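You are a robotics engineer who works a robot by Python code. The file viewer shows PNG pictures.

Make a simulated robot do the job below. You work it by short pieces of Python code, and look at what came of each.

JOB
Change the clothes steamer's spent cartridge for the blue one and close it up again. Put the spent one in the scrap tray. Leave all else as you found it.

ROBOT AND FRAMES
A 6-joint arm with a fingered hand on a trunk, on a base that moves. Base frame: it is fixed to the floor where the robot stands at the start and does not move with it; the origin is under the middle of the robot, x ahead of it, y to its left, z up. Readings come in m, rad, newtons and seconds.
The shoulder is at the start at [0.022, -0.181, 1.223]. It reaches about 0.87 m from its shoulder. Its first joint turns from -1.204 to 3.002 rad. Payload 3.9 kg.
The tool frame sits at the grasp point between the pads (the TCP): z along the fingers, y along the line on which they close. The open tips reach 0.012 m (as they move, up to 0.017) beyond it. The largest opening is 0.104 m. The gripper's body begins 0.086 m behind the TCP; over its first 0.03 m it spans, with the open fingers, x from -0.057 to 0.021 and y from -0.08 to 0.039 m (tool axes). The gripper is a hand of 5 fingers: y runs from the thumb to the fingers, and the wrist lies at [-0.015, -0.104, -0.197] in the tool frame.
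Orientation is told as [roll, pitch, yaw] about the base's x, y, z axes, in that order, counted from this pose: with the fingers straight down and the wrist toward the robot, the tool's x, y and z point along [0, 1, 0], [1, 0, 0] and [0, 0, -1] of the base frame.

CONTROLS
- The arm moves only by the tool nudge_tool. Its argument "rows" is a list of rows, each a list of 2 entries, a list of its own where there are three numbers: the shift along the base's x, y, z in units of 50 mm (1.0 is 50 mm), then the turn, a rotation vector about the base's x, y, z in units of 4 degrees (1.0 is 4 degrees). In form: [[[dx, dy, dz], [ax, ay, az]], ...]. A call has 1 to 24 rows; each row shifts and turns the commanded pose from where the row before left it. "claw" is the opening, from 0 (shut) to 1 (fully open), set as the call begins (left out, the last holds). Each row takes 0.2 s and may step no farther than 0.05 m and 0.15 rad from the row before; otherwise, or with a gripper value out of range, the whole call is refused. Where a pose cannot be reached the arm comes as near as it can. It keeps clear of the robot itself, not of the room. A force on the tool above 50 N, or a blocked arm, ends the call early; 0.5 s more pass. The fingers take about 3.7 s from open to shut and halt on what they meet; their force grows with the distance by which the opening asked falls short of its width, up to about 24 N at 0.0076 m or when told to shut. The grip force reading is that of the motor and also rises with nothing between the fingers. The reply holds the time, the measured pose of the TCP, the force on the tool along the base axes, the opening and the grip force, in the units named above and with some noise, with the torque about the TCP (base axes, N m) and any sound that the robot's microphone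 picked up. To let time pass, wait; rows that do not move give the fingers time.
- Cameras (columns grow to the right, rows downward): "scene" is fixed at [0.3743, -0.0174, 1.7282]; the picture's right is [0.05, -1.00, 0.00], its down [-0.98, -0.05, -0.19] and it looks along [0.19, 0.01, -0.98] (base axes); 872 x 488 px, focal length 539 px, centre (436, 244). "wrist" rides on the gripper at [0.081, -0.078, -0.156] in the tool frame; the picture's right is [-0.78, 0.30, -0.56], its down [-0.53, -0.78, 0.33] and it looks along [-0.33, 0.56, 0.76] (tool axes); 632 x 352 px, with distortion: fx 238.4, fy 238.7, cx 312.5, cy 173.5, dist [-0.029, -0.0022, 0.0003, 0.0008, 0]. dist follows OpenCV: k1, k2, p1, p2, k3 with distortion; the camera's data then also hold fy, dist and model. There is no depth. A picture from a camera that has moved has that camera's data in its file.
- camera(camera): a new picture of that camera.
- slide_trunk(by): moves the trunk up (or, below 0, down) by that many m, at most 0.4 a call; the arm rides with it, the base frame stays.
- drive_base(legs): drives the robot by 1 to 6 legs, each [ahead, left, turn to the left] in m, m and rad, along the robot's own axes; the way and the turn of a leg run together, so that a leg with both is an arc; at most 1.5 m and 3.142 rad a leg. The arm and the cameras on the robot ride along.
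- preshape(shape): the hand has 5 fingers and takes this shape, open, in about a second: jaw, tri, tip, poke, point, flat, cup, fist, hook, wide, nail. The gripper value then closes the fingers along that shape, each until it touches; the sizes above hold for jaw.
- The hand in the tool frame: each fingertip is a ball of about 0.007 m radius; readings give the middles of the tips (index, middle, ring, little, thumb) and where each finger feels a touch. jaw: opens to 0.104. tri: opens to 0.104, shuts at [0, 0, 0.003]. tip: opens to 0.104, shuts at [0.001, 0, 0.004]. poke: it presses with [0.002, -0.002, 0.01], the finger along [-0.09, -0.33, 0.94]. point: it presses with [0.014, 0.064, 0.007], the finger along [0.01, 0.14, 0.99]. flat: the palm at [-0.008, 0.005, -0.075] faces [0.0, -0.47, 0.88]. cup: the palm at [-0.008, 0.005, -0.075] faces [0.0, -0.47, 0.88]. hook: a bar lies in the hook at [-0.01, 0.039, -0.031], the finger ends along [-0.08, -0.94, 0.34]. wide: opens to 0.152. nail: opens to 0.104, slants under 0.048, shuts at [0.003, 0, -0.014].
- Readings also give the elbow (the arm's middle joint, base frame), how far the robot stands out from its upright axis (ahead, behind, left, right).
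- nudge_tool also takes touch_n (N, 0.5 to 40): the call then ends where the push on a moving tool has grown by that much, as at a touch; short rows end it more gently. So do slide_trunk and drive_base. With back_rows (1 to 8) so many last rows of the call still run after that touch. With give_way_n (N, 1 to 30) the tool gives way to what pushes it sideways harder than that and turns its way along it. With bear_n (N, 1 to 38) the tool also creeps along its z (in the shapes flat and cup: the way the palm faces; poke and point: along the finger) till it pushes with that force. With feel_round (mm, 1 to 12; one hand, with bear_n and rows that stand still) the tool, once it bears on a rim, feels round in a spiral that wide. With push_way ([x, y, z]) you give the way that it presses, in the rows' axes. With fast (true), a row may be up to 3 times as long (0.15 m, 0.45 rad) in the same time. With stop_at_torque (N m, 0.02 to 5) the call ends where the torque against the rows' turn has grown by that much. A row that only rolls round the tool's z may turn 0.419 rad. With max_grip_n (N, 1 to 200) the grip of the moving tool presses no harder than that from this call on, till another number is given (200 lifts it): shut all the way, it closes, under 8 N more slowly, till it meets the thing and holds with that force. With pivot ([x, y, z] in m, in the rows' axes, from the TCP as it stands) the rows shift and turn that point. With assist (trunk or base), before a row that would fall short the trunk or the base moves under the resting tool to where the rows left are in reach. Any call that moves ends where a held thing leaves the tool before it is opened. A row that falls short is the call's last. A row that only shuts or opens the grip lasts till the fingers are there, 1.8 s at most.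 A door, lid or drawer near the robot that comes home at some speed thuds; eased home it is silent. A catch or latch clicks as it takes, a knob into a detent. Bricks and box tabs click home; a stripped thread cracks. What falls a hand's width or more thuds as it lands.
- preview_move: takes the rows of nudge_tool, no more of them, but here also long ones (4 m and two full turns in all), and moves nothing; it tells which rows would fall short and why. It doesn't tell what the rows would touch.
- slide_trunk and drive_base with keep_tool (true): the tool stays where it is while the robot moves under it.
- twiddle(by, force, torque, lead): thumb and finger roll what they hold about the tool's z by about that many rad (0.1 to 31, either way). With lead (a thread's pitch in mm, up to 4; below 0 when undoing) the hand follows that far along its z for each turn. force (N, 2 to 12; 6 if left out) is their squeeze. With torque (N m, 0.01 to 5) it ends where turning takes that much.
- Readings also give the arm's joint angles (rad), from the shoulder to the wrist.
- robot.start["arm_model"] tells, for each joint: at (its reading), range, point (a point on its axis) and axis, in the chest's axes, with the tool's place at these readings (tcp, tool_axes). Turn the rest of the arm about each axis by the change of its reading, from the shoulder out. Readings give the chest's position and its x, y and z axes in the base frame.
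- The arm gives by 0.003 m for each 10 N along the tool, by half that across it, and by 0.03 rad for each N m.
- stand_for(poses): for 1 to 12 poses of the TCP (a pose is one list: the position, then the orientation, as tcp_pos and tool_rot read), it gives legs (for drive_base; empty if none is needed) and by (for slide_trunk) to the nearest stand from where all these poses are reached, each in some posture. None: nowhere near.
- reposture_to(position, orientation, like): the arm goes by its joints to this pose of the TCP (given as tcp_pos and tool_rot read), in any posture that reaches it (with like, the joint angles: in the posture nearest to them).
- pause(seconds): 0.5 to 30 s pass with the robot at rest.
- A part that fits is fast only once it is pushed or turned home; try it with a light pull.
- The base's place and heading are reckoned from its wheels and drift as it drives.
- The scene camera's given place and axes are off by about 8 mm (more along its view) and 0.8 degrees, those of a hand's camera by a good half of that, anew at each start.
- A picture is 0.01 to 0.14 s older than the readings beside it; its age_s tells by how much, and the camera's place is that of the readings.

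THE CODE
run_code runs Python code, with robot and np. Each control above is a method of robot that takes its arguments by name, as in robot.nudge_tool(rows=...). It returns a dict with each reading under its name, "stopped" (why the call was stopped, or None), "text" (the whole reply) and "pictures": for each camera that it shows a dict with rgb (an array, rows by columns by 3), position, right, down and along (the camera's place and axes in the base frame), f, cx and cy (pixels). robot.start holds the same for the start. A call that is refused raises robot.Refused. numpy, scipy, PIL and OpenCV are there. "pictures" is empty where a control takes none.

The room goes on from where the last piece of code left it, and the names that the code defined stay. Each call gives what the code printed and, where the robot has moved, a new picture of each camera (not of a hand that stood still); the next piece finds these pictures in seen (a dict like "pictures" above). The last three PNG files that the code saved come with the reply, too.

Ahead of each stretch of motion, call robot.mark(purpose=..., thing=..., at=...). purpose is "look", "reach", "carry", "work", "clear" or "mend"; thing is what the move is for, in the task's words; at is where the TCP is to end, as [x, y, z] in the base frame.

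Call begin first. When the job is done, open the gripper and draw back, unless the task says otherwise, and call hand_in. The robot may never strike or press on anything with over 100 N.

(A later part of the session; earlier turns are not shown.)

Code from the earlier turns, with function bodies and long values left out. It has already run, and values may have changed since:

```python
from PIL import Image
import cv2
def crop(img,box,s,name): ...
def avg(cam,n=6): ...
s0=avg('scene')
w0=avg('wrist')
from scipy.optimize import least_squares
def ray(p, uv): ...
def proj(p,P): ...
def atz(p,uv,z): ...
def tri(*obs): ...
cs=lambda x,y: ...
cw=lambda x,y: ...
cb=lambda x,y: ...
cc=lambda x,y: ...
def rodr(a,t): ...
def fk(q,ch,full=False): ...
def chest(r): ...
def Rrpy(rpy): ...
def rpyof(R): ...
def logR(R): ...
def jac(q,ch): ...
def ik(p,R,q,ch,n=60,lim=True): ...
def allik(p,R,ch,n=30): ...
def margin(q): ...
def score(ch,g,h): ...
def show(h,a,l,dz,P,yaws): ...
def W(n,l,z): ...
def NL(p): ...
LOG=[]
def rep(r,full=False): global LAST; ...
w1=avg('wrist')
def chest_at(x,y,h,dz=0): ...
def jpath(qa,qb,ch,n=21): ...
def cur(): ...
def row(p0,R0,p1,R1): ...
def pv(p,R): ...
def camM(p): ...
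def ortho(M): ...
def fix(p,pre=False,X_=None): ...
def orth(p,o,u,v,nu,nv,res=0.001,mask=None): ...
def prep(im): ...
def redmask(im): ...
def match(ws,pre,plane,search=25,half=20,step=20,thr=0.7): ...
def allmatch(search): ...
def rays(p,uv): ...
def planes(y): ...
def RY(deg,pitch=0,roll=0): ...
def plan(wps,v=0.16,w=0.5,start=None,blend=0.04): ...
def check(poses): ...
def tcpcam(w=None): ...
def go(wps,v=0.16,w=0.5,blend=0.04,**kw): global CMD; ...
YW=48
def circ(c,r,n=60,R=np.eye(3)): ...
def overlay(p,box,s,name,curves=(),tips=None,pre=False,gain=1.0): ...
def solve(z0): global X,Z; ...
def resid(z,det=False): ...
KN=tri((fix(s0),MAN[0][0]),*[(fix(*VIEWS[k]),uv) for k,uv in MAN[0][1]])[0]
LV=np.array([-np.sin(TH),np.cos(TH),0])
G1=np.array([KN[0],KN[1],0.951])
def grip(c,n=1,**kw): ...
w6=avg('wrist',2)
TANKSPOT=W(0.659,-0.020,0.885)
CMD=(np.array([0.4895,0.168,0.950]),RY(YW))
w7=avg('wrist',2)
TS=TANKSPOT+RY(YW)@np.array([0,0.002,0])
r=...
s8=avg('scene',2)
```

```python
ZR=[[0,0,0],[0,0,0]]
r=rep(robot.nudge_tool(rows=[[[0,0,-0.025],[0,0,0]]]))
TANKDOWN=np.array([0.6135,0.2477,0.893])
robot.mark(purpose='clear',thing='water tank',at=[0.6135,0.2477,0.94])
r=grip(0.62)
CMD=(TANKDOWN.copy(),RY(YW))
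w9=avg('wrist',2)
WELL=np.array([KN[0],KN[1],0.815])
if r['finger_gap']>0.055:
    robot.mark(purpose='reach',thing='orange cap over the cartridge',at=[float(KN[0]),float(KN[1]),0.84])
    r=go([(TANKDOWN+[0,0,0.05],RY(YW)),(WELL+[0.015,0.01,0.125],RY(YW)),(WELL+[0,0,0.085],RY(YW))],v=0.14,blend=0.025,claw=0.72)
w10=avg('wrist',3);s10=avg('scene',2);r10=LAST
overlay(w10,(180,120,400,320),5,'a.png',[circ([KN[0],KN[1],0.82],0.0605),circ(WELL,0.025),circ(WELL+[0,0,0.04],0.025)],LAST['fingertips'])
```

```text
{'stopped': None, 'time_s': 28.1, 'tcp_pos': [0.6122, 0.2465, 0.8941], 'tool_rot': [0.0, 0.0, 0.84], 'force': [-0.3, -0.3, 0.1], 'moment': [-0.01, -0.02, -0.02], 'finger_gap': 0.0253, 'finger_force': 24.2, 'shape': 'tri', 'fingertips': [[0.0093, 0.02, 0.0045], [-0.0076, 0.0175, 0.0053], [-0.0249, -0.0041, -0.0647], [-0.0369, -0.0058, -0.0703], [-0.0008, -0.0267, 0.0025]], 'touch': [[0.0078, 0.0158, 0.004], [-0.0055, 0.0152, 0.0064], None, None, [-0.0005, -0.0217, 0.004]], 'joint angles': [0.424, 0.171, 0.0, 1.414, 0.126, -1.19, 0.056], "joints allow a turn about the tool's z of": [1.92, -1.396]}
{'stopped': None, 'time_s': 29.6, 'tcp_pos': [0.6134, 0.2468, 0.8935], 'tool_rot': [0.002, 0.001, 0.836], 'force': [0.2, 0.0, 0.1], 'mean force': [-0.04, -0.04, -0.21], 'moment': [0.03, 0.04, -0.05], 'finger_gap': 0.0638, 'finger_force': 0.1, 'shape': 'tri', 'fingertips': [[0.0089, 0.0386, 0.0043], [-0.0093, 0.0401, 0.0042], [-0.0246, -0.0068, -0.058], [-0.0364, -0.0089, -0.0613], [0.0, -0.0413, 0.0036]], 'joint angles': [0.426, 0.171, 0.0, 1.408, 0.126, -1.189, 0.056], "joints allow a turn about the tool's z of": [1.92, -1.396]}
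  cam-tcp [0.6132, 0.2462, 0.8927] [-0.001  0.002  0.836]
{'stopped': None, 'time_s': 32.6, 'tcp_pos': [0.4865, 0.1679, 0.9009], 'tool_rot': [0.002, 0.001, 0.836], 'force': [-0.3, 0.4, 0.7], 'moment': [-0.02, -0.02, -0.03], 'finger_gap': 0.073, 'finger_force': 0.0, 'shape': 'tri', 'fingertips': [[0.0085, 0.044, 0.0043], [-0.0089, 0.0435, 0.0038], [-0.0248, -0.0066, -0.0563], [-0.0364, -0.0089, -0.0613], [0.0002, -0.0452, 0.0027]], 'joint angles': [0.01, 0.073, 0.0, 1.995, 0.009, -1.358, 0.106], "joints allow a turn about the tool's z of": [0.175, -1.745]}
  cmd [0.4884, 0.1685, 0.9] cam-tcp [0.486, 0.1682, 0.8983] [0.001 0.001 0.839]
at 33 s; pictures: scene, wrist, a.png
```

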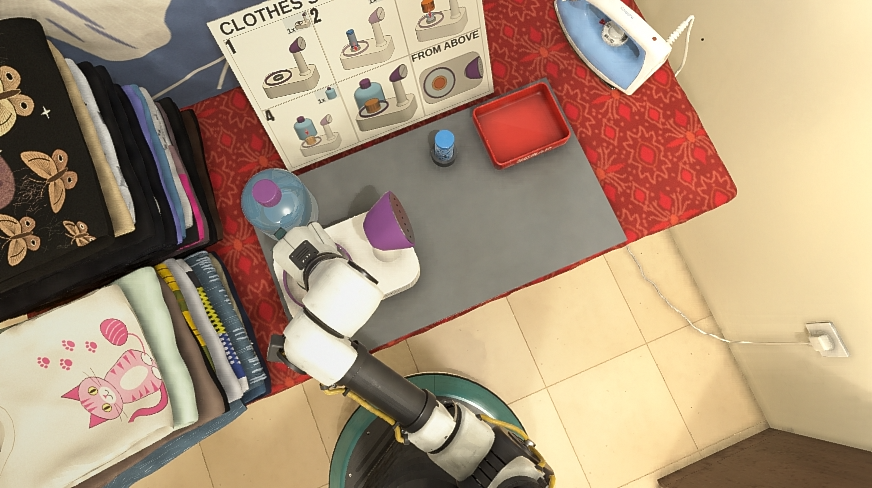

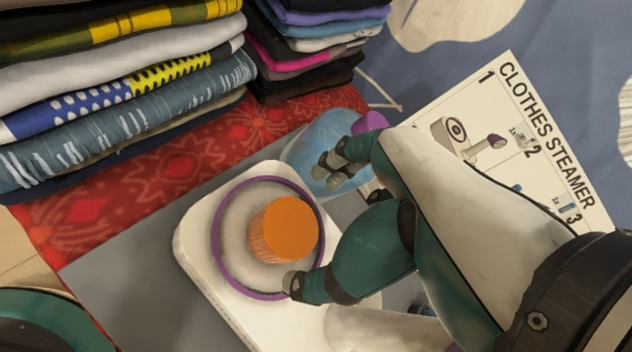

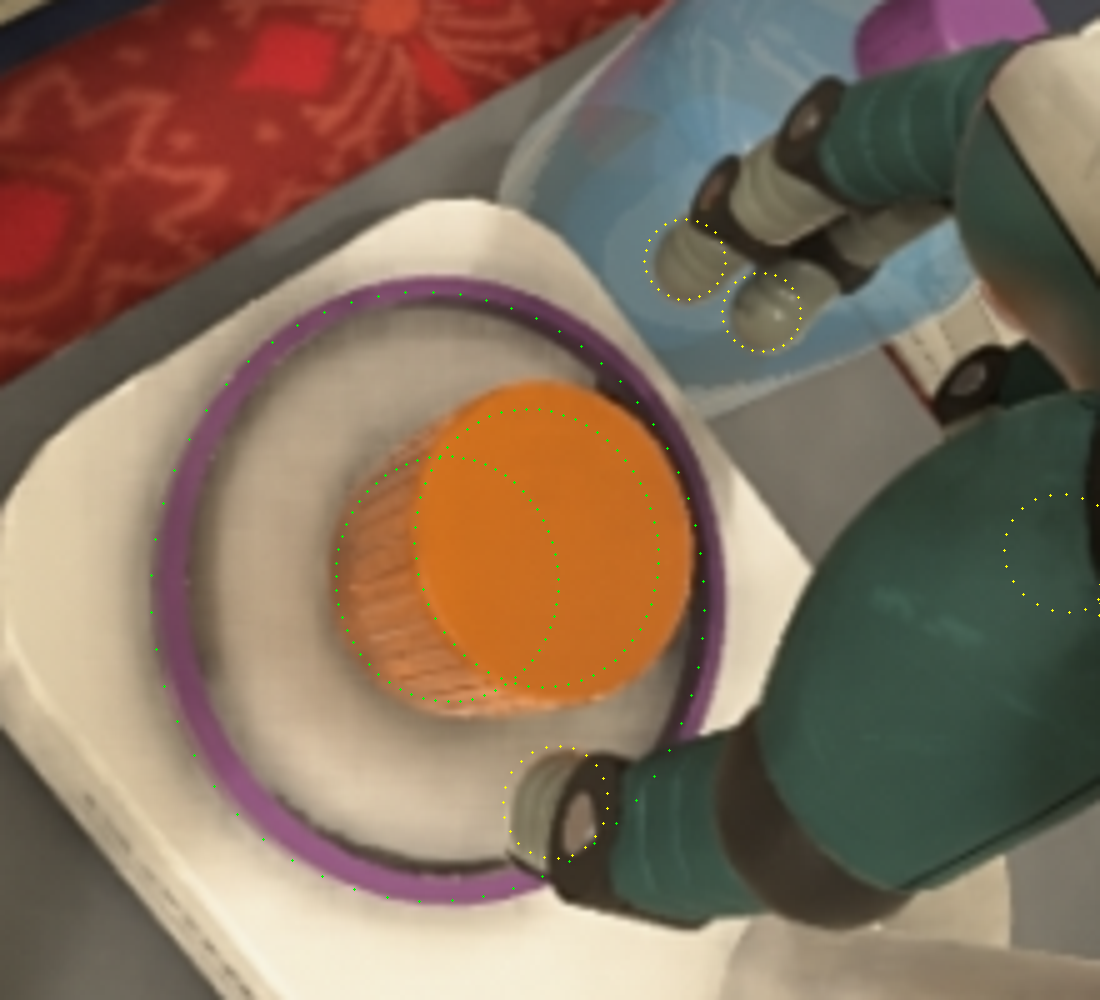

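```python
from scipy.spatial import ConvexHull
def contour(p,score,box,s=4):
    im=np.array(Image.fromarray(p['rgb']).crop(box).resize(((box[2]-box[0])*s,(box[3]-box[1])*s),Image.BICUBIC)).astype(float)
    m=score(im[...,0],im[...,1],im[...,2]).astype(np.uint8);m=cv2.morphologyEx(m,cv2.MORPH_OPEN,np.ones((5,5)))
    c=max(cv2.findContours(m,cv2.RETR_EXTERNAL,cv2.CHAIN_APPROX_NONE)[0],key=cv2.contourArea)[:,0]
    return (c[::4]+0.5)/s+box[:2]
def sdist(poly,pts):
    E=ConvexHull(poly).equations;return (pts@E[:,:2].T+E[:,2]).max(1)
def cyl(q,c,z0,z1,r): return proj(q,np.vstack([circ([c[0],c[1],z0],r,90),circ([c[0],c[1],z1],r,90)]))
orange=lambda r,g,b:(r>1.75*b)&(r>1.25*g)&(g>1.2*b)
purple=lambda r,g,b:(r>1.3*g)&(b>1.12*g)
cO=contour(w10,orange,(235,185,330,275))
ringpts=np.array([(151,590),(165,480),(210,390),(280,322),(350,288),(430,276),(520,290),(600,335),(670,415),(715,520),(725,620),(708,725),(450,904),(360,890),(270,835),(200,755),(165,680)])/5+[180,120]
q10=fix(w10)
def f(x): return np.r_[sdist(cyl(q10,x[:2],0.815,x[2],x[3]),cO),3*sdist(cyl(q10,x[:2],0.815,0.823,x[4]),ringpts)]
so=least_squares(f,[KN[0],KN[1],0.86,0.028,0.0605],loss='soft_l1',f_scale=0.5,x_scale=0.001);print(so.x.round(4).tolist(),np.median(np.abs(so.fun)))
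x=so.x
overlay(w10,(180,120,400,320),5,'a.png',[circ([x[0],x[1],0.823],x[4]),circ([x[0],x[1],0.815],x[3]),circ(x[:3],x[3])])
overlay(s8,(270,220,370,320),8,'b.png',[circ([x[0],x[1],0.823],x[4]),circ([x[0],x[1],0.815],x[3]),circ(x[:3],x[3])])
for r_ in LOG[-8:]:
    print((fk(np.array(r_['joint angles']),chest(r_))[0]*1000).round(1),(np.array(r_['tcp_pos'])*1000).round(1),r_['chest position'],r_['robot x, y, heading'])
```

```text
[0.4914, 0.1687, 0.8589, 0.0294, 0.0623] 0.3727320939488692
[486.7 170.6 955. ] [489.  168.9 951.5] [0.0038, -0.0485, 1.3256] [0.0198, -0.0251, 0.924]
[487.3 171.2 957.5] [490.4 169.  955.9] [0.0035, -0.0484, 1.3256] [0.0198, -0.0251, 0.924]
[ 486.4  169.9 1024.9] [ 488.9  167.6 1022.8] [0.0041, -0.0484, 1.3256] [0.0198, -0.0251, 0.924]
[608.7 248.1 910.7] [612.2 247.9 908. ] [0.0044, -0.0491, 1.3251] [0.0198, -0.0251, 0.924]
[611.1 248.5 897.3] [613.4 248.7 894. ] [0.0046, -0.0489, 1.3251] [0.0198, -0.0251, 0.924]
[609.7 247.9 896.8] [612.2 246.5 894.1] [0.0042, -0.0491, 1.3251] [0.0198, -0.0251, 0.924]
[610.  247.8 895.6] [613.4 246.8 893.5] [0.0042, -0.0491, 1.3251] [0.0198, -0.0251, 0.924]
[483.8 169.4 902.1] [486.5 167.9 900.9] [0.0033, -0.0495, 1.3246] [0.0198, -0.0251, 0.924]
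at 33 s; pictures: a.png, b.png
```

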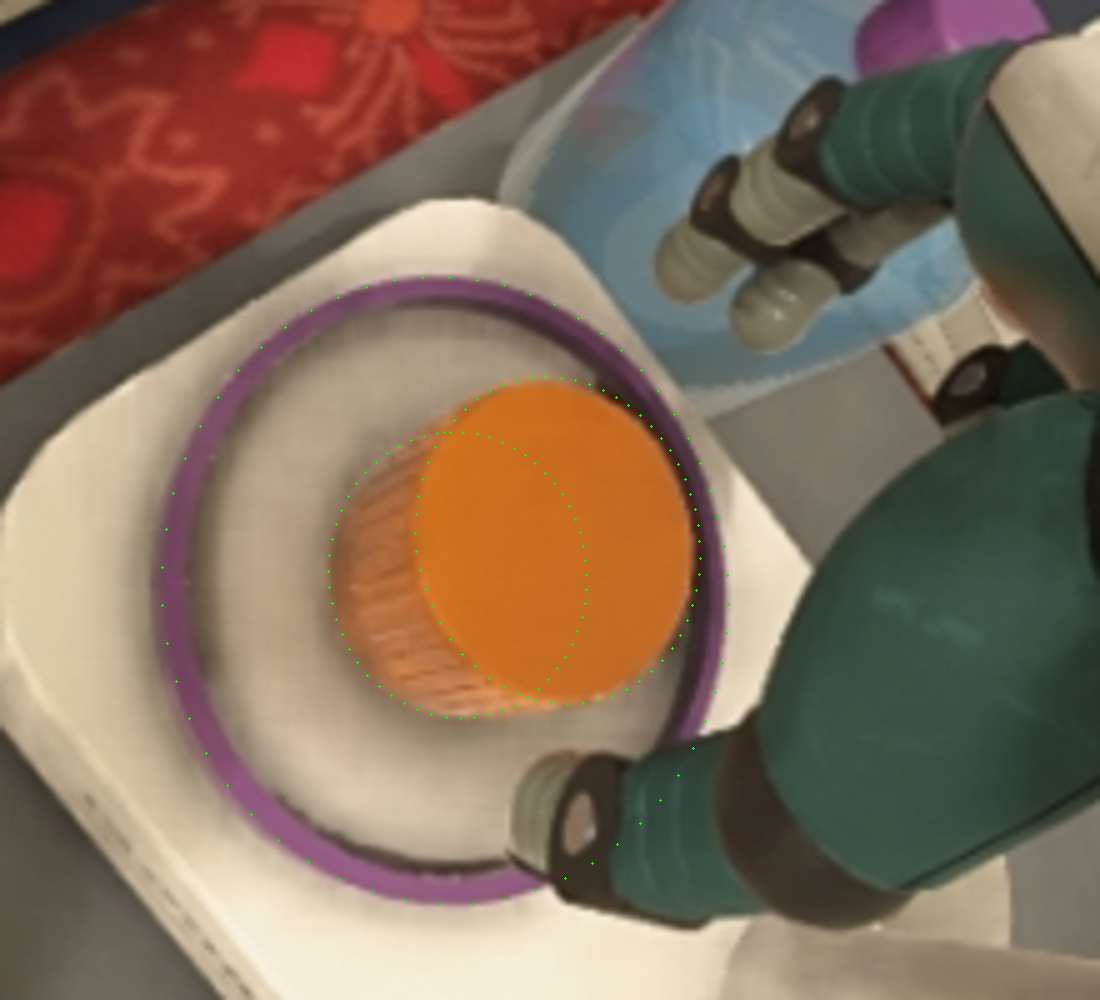

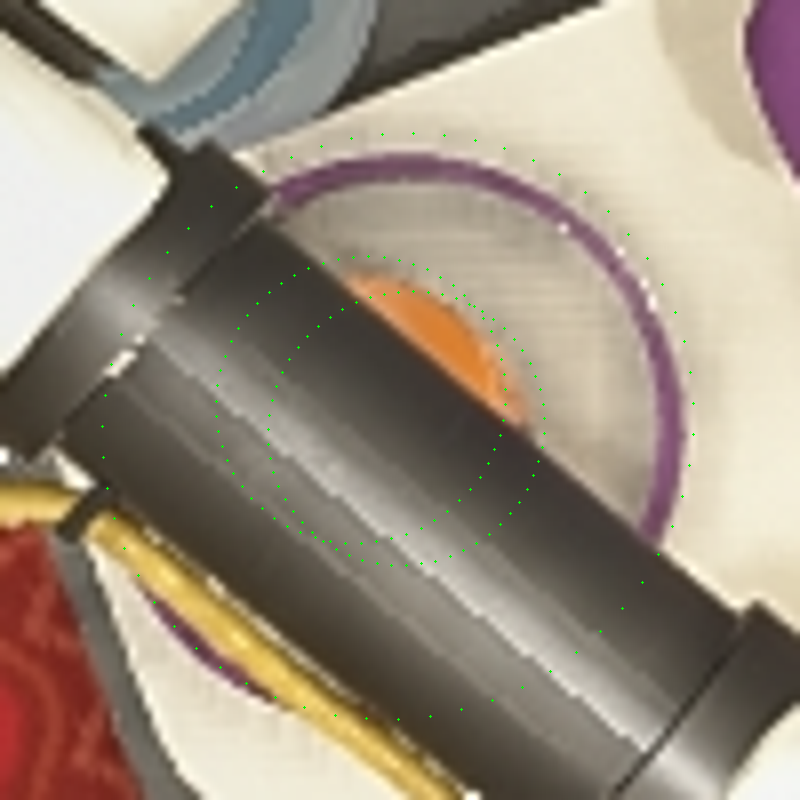

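```python
rs=np.vstack([np.array([(290,178),(400,154),(500,172),(600,232),(665,325),(685,425),(668,535),(150,615),(200,668),(270,705)])/8+[270,220],[cb(633,625),cb(420,843),cb(570,778)]])
sf=fix(s0)
def f(x): return np.r_[sdist(cyl(q10,x[:2],x[5],x[2],x[3]),cO),3*sdist(cyl(q10,x[:2],x[5],x[5]+0.008,x[4]),ringpts),5*sdist(cyl(sf,x[:2],x[5],x[5]+0.008,x[4]),rs)]
so=least_squares(f,[KN[0],KN[1],0.86,0.028,0.0605,0.82],loss='soft_l1',f_scale=1,x_scale=0.001);print(so.x.round(4).tolist(),np.median(np.abs(so.fun)),so.fun[-13:]/5)
CAPFIT=so.x
```

```text
[0.4876, 0.1686, 0.8655, 0.0283, 0.0603, 0.8225] 0.3811631237291948 [-0.381 -0.138 -0.196  0.238  0.315  0.135  0.333  0.503  0.55   0.076 -0.003 -0.468  0.027]
at 33 s; pictures: none, as the robot has not moved
```

```python
WELL=np.array([0.488,0.1685,0.8225])
CMD=(np.array([0.4865,0.168,0.8997]),RY(YW))
G2=np.array([0.4892,0.1698,0.845])
r=go([(G2+[0,0,0.035],RY(YW)),(G2,RY(YW))],v=0.08,claw=0.72)
if not r['stopped'] and np.linalg.norm(r['force'])<4: r=grip(0)
w11=avg('wrist',2);r11=LAST
overlay(w11,(180,120,400,320),5,'a.png',[circ(WELL+[0,0,0.008],0.0603),circ(WELL,0.0283),circ(WELL+[0,0,0.043],0.0283)],LAST['fingertips'])
```

```text
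{'stopped': None, 'time_s': 34.1, 'tcp_pos': [0.4902, 0.1704, 0.847], 'tool_rot': [0.002, 0.001, 0.836], 'force': [-0.7, -0.7, 0.0], 'moment': [0.04, 0.02, 0.01], 'finger_gap': 0.073, 'finger_force': 0.1, 'shape': 'tri', 'fingertips': [[0.0085, 0.044, 0.0043], [-0.0089, 0.0435, 0.0038], [-0.0248, -0.0066, -0.0563], [-0.0364, -0.0089, -0.0613], [0.0002, -0.0452, 0.0027]], 'joint angles': [-0.019, 0.066, 0.0, 1.845, 0.002, -1.178, 0.106], "joints allow a turn about the tool's z of": [0.175, -2.094]}
  cmd [0.4892, 0.1698, 0.845] cam-tcp [0.4902, 0.1697, 0.8445] [-0.001 -0.001  0.839]
{'stopped': None, 'time_s': 36.0, 'tcp_pos': [0.4893, 0.1699, 0.8461], 'tool_rot': [0.002, 0.002, 0.838], 'force': [-0.5, 0.1, 0.0], 'mean force': [0.16, 0.04, 0.03], 'moment': [-0.02, 0.05, -0.01], 'finger_gap': 0.0424, 'finger_force': 24.2, 'shape': 'tri', 'fingertips': [[0.0078, 0.029, 0.0041], [-0.0084, 0.029, 0.0028], [-0.0256, -0.0073, -0.0607], [-0.0363, -0.0083, -0.0664], [0.0001, -0.032, 0.0026]], 'touch': [[0.0089, 0.0253, 0.0044], [-0.0085, 0.0242, 0.004], None, None, [0.0002, -0.0268, 0.0031]], 'joint angles': [-0.021, 0.068, 0.0, 1.843, 0.003, -1.178, 0.105], "joints allow a turn about the tool's z of": [0.175, -2.094]}
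  cam-tcp [0.4898, 0.1693, 0.8438] [-0.     0.001  0.839]
at 36 s; pictures: scene, wrist, a.png
```

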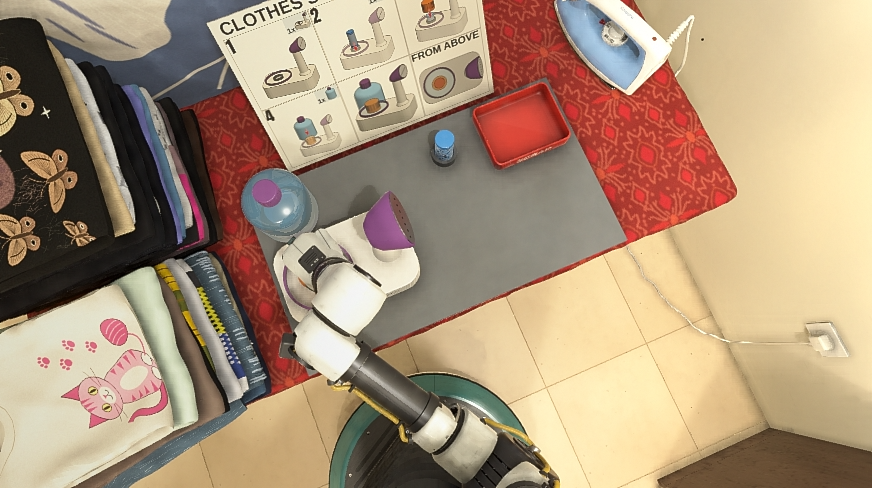

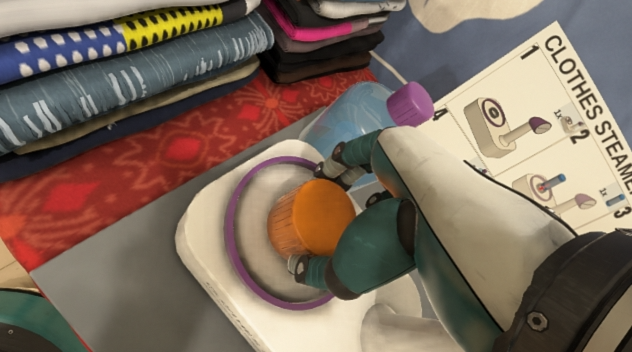

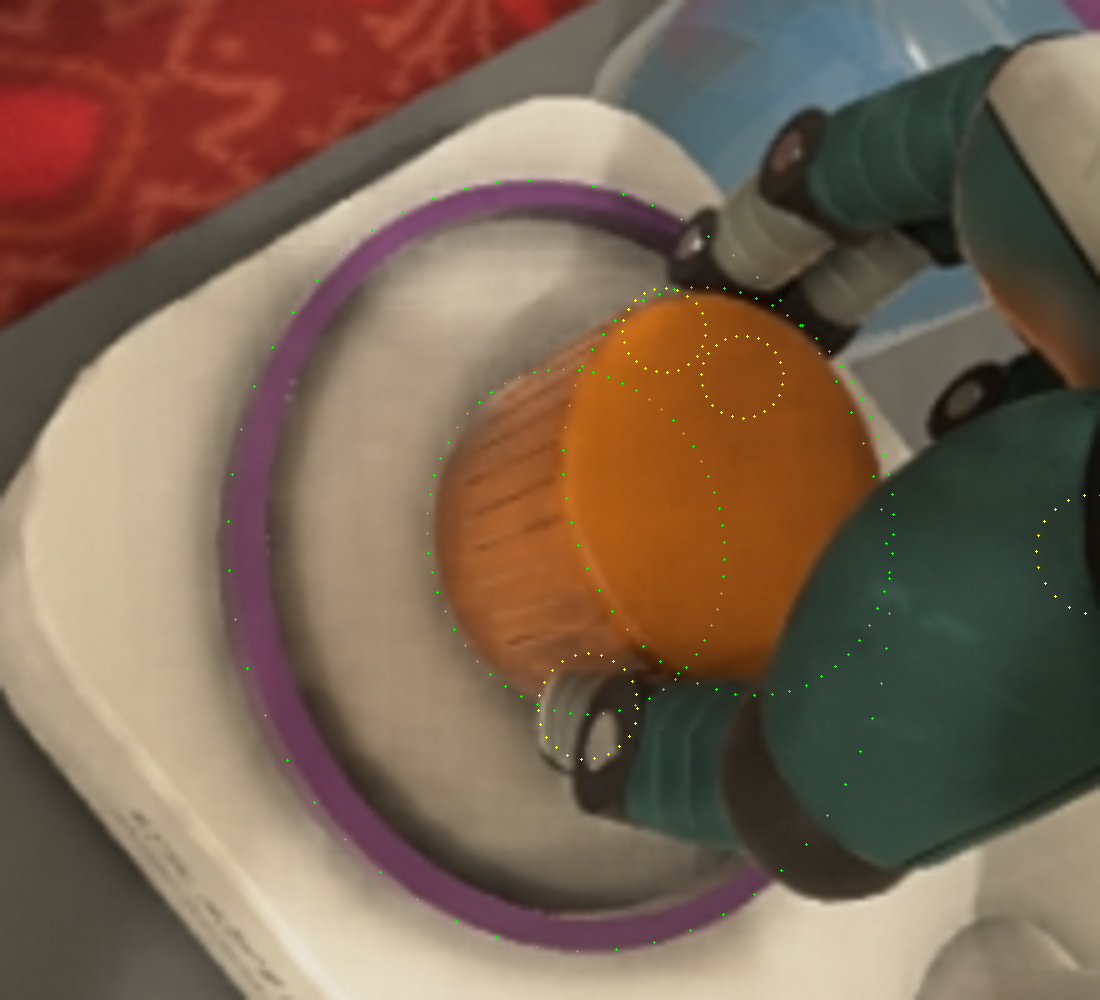

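```python
robot.mark(purpose='work',thing='orange cap: pull it off',at=[float(G2[0]),float(G2[1]),0.865])
r=go([(G2+[0,0,0.02],RY(YW))],v=0.015,touch_n=13)
w12=avg('wrist',2);r12=LAST
overlay(w12,(180,120,400,320),5,'a.png',[circ(WELL+[0,0,0.008],0.0603),circ(WELL,0.0283),circ(WELL+[0,0,0.043],0.0283)],LAST['fingertips'])
```

```text
{'stopped': "stopped in row 5: the force on the tool changed by as much as was asked; the commanded pose now lies on the row's line, as far along as the tool got", 'time_s': 37.6, 'tcp_pos': [0.4916, 0.1697, 0.8451], 'tool_rot': [0.003, 0.001, 0.84], 'force': [-1.0, -0.6, -3.6], 'moment': [-0.03, 0.06, -0.04], 'finger_gap': 0.0401, 'finger_force': 23.8, 'shape': 'tri', 'fingertips': [[0.0091, 0.0291, 0.005], [-0.0096, 0.0276, 0.0033], [-0.0243, -0.0052, -0.0656], [-0.037, -0.0053, -0.0699], [0.0001, -0.032, 0.0026]], 'touch': [[0.0095, 0.0243, 0.004], [-0.0093, 0.0235, 0.0038], None, None, [-0.0002, -0.0282, 0.0028]], 'joint angles': [-0.019, 0.068, 0.0, 1.845, 0.003, -1.178, 0.108], "joints allow a turn about the tool's z of": [0.175, -2.094], 'stopped in row 5': "the force on the tool changed by as much as was asked; the commanded pose now lies on the row's line, as far along as the tool got"}
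  cmd [0.4892, 0.1698, 0.865] cam-tcp [0.4912, 0.1695, 0.8448] [0.001 0.002 0.836]
at 38 s; pictures: scene, wrist, a.png
```

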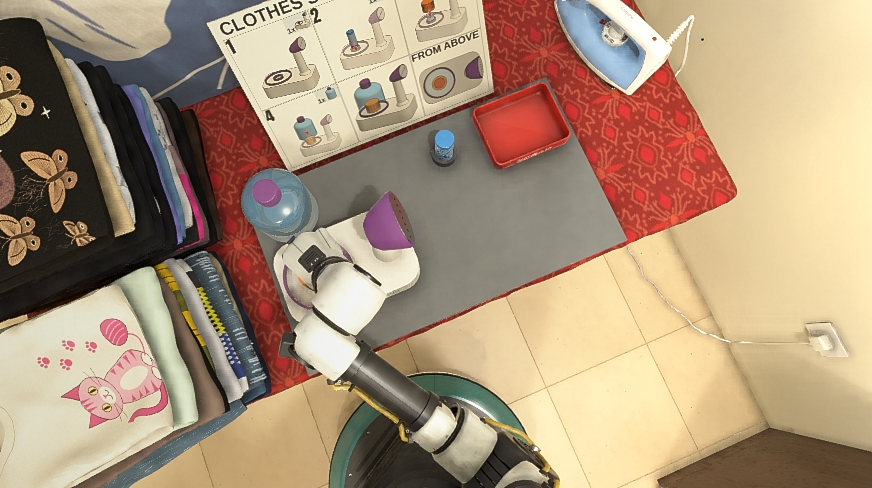

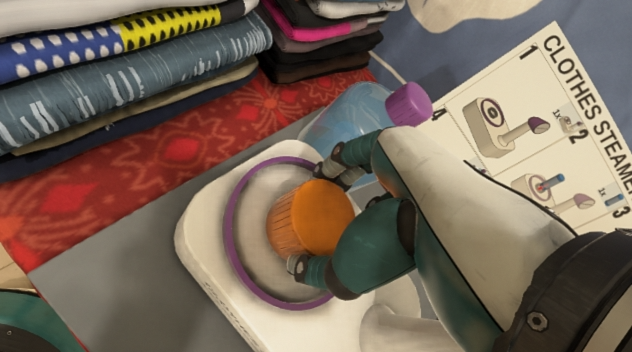

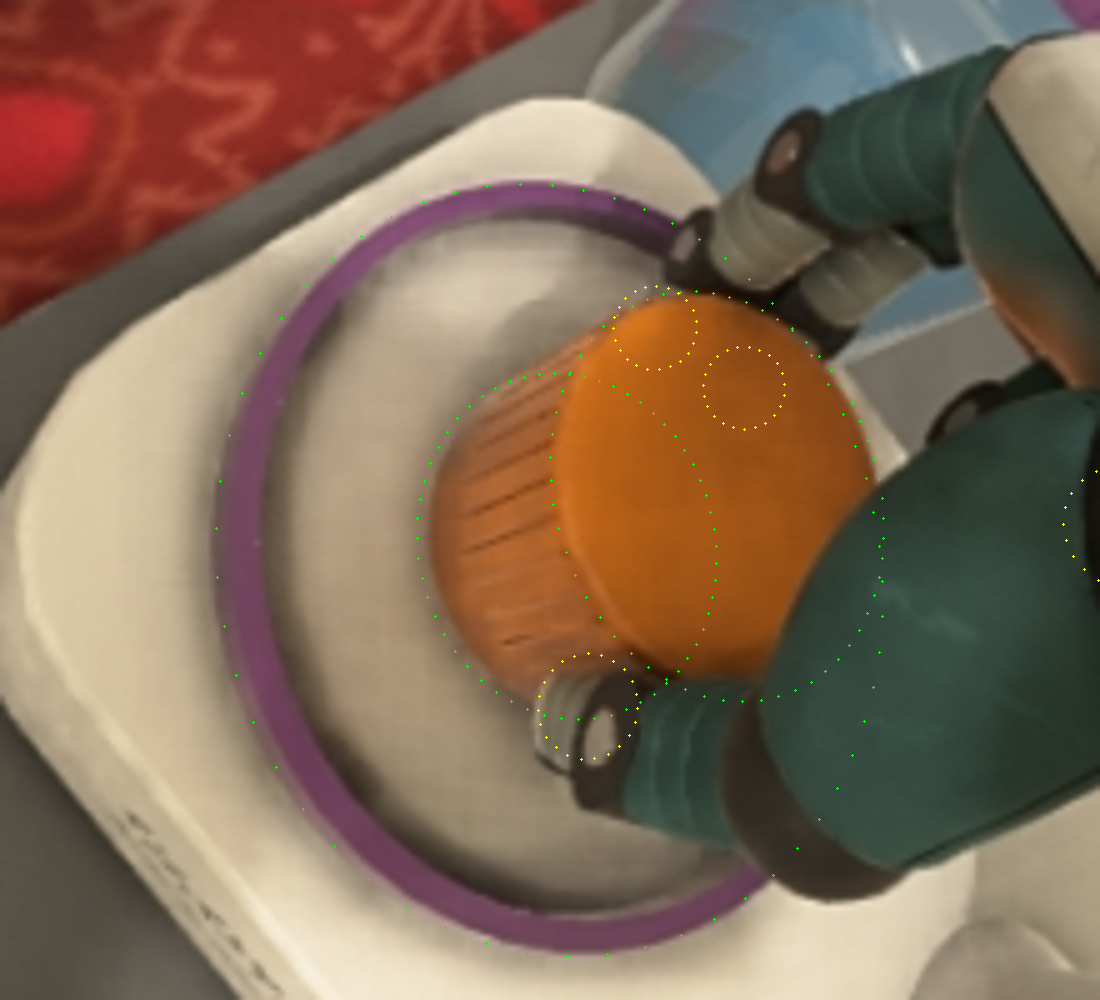

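```python
o,nn=planes(Z[15:])['sheet']
def onsheet(uv):
    a,d=ray(sf,uv);return a+d*((o-a)@nn)/(d@nn)
BL,BR,TL=onsheet(cs(287,358)),onsheet(cs(940,102)),onsheet((207,22))
u=(BR-BL)/np.linalg.norm(BR-BL);v=(BL-TL)/np.linalg.norm(BL-TL)
A,_=orth(fix(w11),TL,u,v,1400,800,res=0.0002);Image.fromarray(A).save('a.png')
A,_=orth(sf,TL,u,v,1500,1050,res=0.00029);Image.fromarray(A).save('b.png')
ims=[orth(fix(w,pre),W(0.441,0.03,0.83),-LV,np.array([0,0,-1.]),1200,400,res=0.0002)[0] for w,pre in[(w0,True),(w1,True),(w11,False)]]
Image.fromarray(np.vstack(ims)).save('c.png')
```

```text
at 38 s; pictures: a.png, b.png, c.png
```

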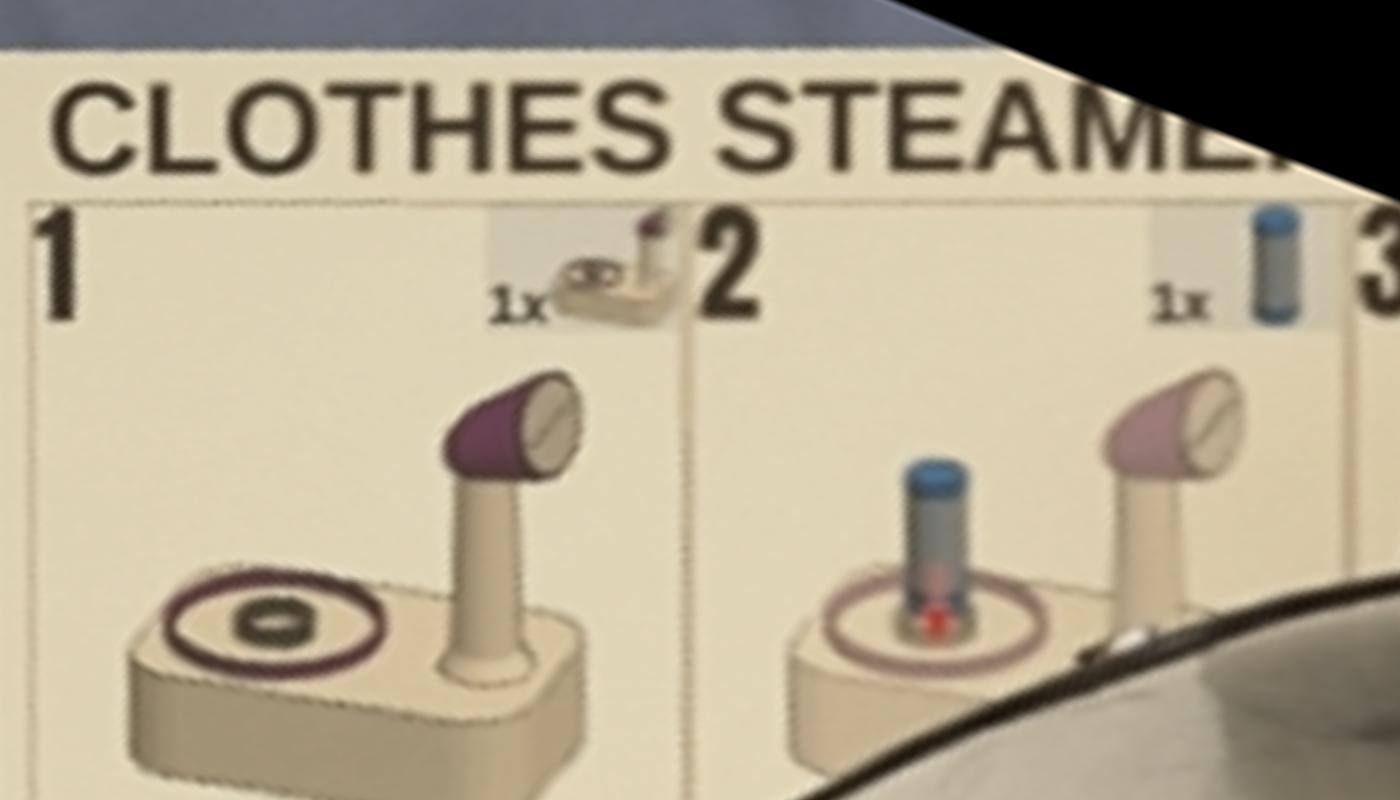

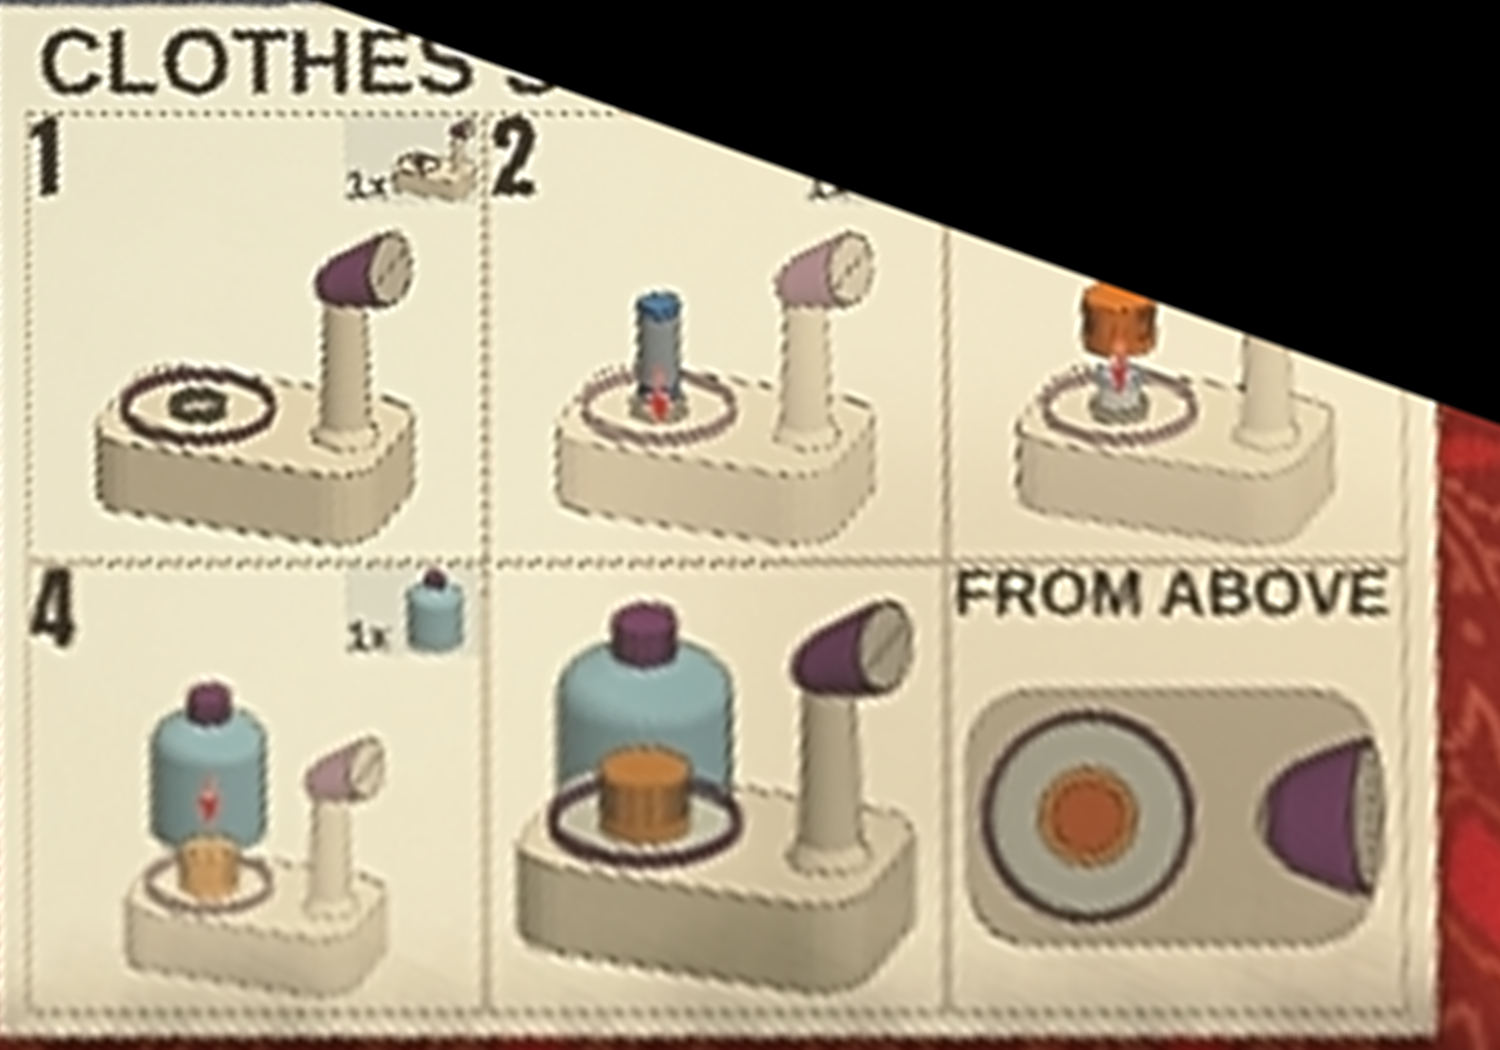

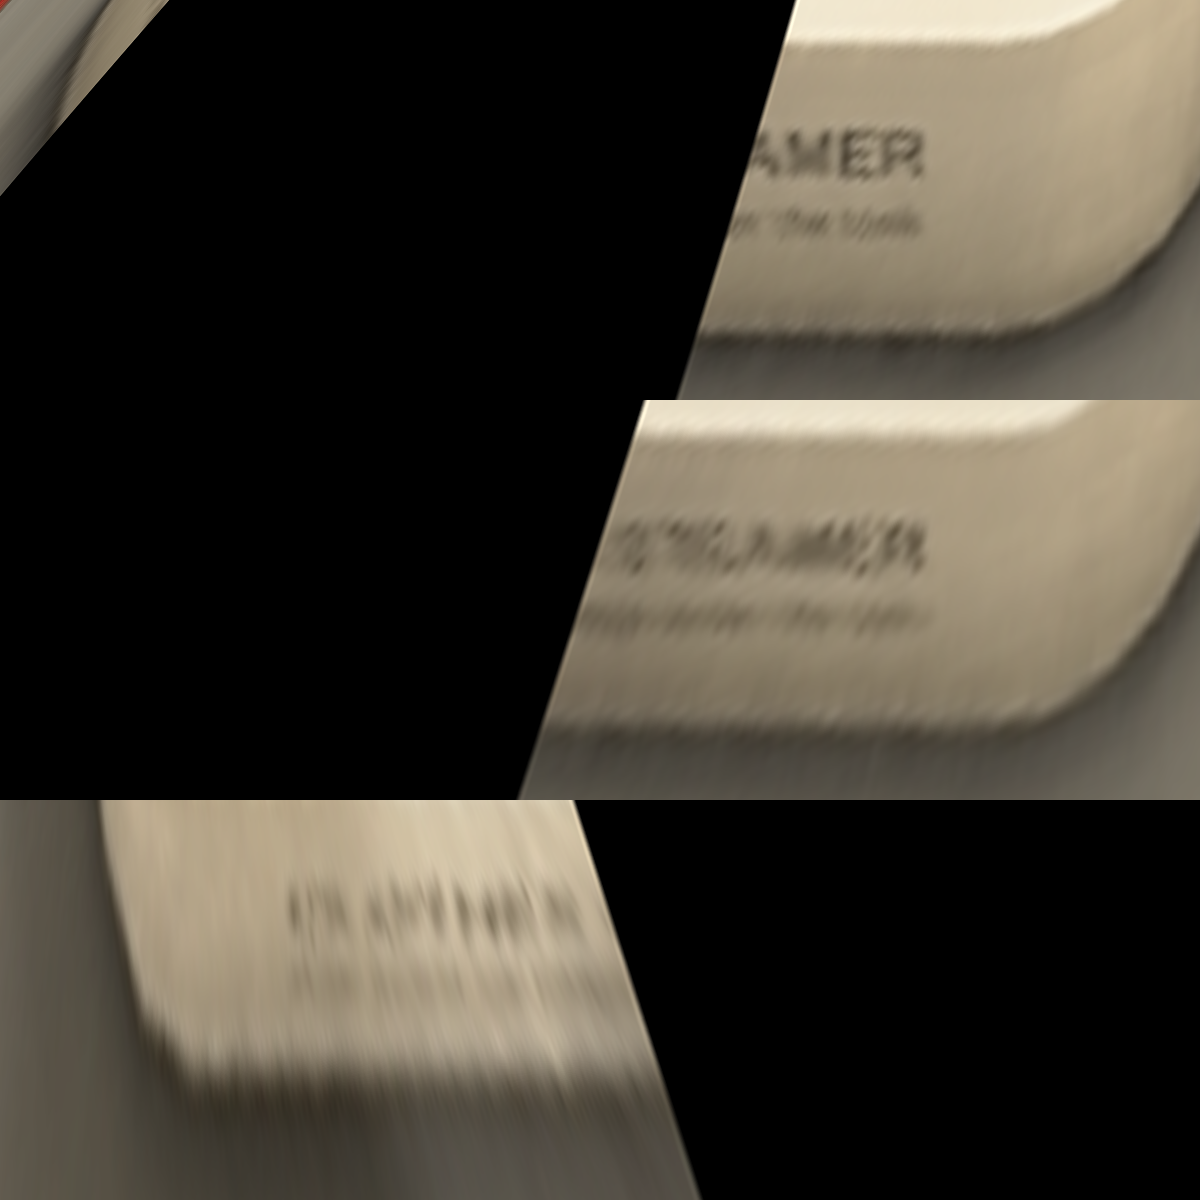

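```python
CMD=(np.array([0.4895,0.1698,0.846]),RY(YW))
r=go([(CMD[0]+[0,0,0.018],RY(YW))],v=0.012,touch_n=21)
w13=avg('wrist',2);r13=LAST
overlay(w13,(180,120,400,320),5,'a.png',[circ(WELL+[0,0,0.008],0.0603),circ(WELL,0.0283),circ(WELL+[0,0,0.043],0.0283)],LAST['fingertips'])
```

```text
{'stopped': None, 'time_s': 39.9, 'tcp_pos': [0.4903, 0.1698, 0.8618], 'tool_rot': [0.003, -0.004, 0.835], 'force': [1.1, -3.9, -19.3], 'moment': [0.34, -0.15, -0.04], 'finger_gap': 0.0393, 'finger_force': 24.4, 'shape': 'tri', 'fingertips': [[0.0083, 0.0285, 0.0033], [-0.0096, 0.0276, 0.0033], [-0.0243, -0.0052, -0.0656], [-0.037, -0.0053, -0.0699], [-0.0002, -0.0326, 0.0028]], 'touch': [[0.0091, 0.0235, 0.0035], [-0.009, 0.0241, 0.0043], None, None, [-0.0001, -0.0282, 0.0028]], 'joint angles': [-0.019, 0.07, 0.0, 1.901, 0.003, -1.229, 0.11], "joints allow a turn about the tool's z of": [0.175, -1.92]}
  cmd [0.4895, 0.1698, 0.864] cam-tcp [0.4905, 0.1688, 0.8615] [ 0.002 -0.005  0.837]
at 40 s; pictures: scene, wrist, a.png
```

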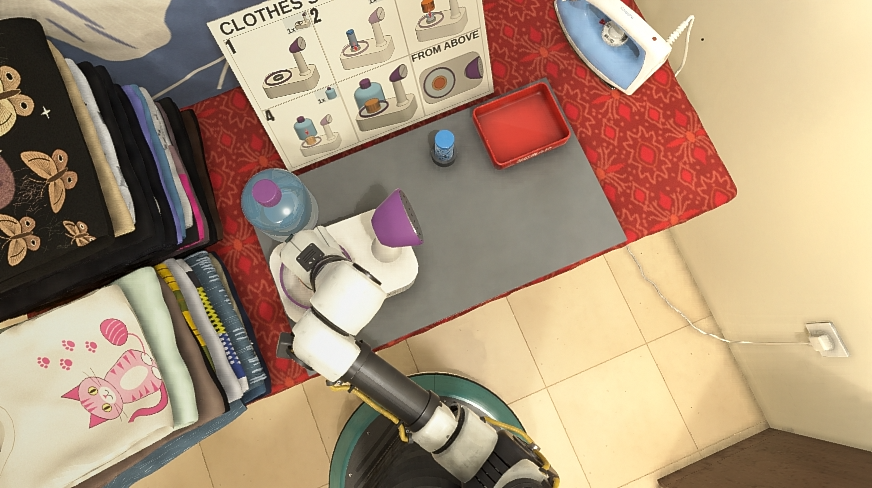

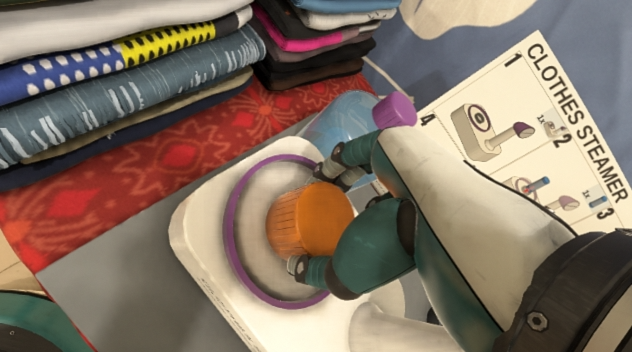

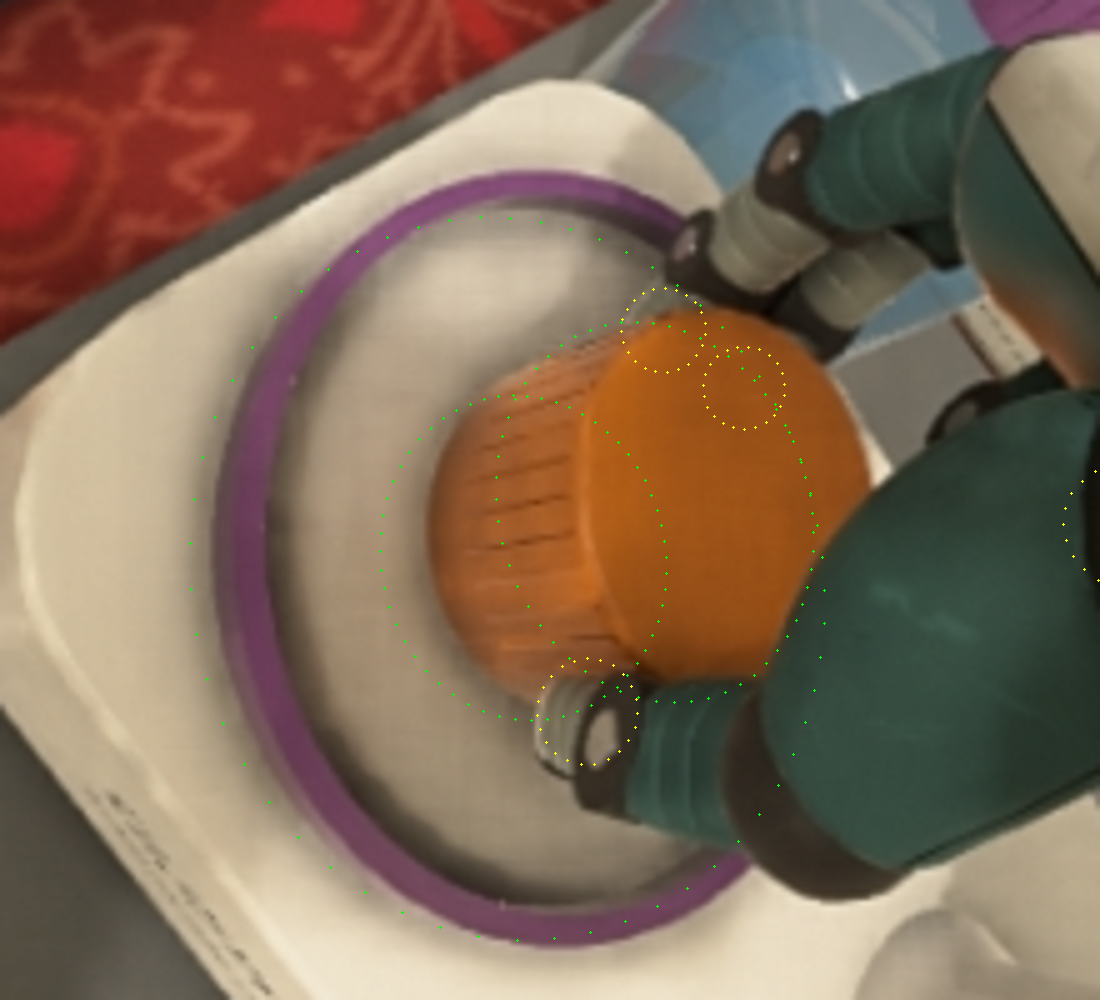

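```python
robot.mark(purpose='mend',thing='clothes steamer: set it back down flat',at=[0.4895,0.1698,0.8465])
r=go([(np.array([0.4895,0.1698,0.8455]),RY(YW))],v=0.012)
w14=avg('wrist',2);r14=LAST;s14=avg('scene',2)
overlay(w14,(180,120,400,320),5,'a.png',[circ(WELL+[0,0,0.008],0.0603),circ(WELL,0.0283),circ(WELL+[0,0,0.043],0.0283)],LAST['fingertips'])
def cmp(a,b,box,s,name):
    im=np.stack([a['rgb'].mean(2),b['rgb'].mean(2),b['rgb'].mean(2)],2).astype(np.uint8);crop(im,box,s,name)
cmp(s10,s14,(230,160,450,340),5,'b.png')
```

```text
{'stopped': None, 'time_s': 42.1, 'tcp_pos': [0.4905, 0.1753, 0.8496], 'tool_rot': [0.006, -0.005, 0.838], 'force': [-2.3, 5.8, -10.9], 'moment': [-0.01, 0.01, -0.04], 'finger_gap': 0.0393, 'finger_force': 24.1, 'shape': 'tri', 'fingertips': [[0.0098, 0.0289, 0.0039], [-0.0096, 0.0276, 0.0033], [-0.0243, -0.0052, -0.0656], [-0.037, -0.0053, -0.0699], [0.0021, -0.0319, 0.0035]], 'touch': [[0.0097, 0.0245, 0.0037], [-0.0081, 0.0236, 0.0044], None, None, [0.0028, -0.028, 0.0028]], 'joint angles': [-0.012, 0.065, 0.0, 1.85, 0.003, -1.183, 0.106], "joints allow a turn about the tool's z of": [0.175, -2.094]}
  cmd [0.4895, 0.1698, 0.8455] cam-tcp [0.4895, 0.1745, 0.8487] [ 0.006 -0.004  0.838]
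at 42 s; pictures: scene, wrist, a.png, b.png
```

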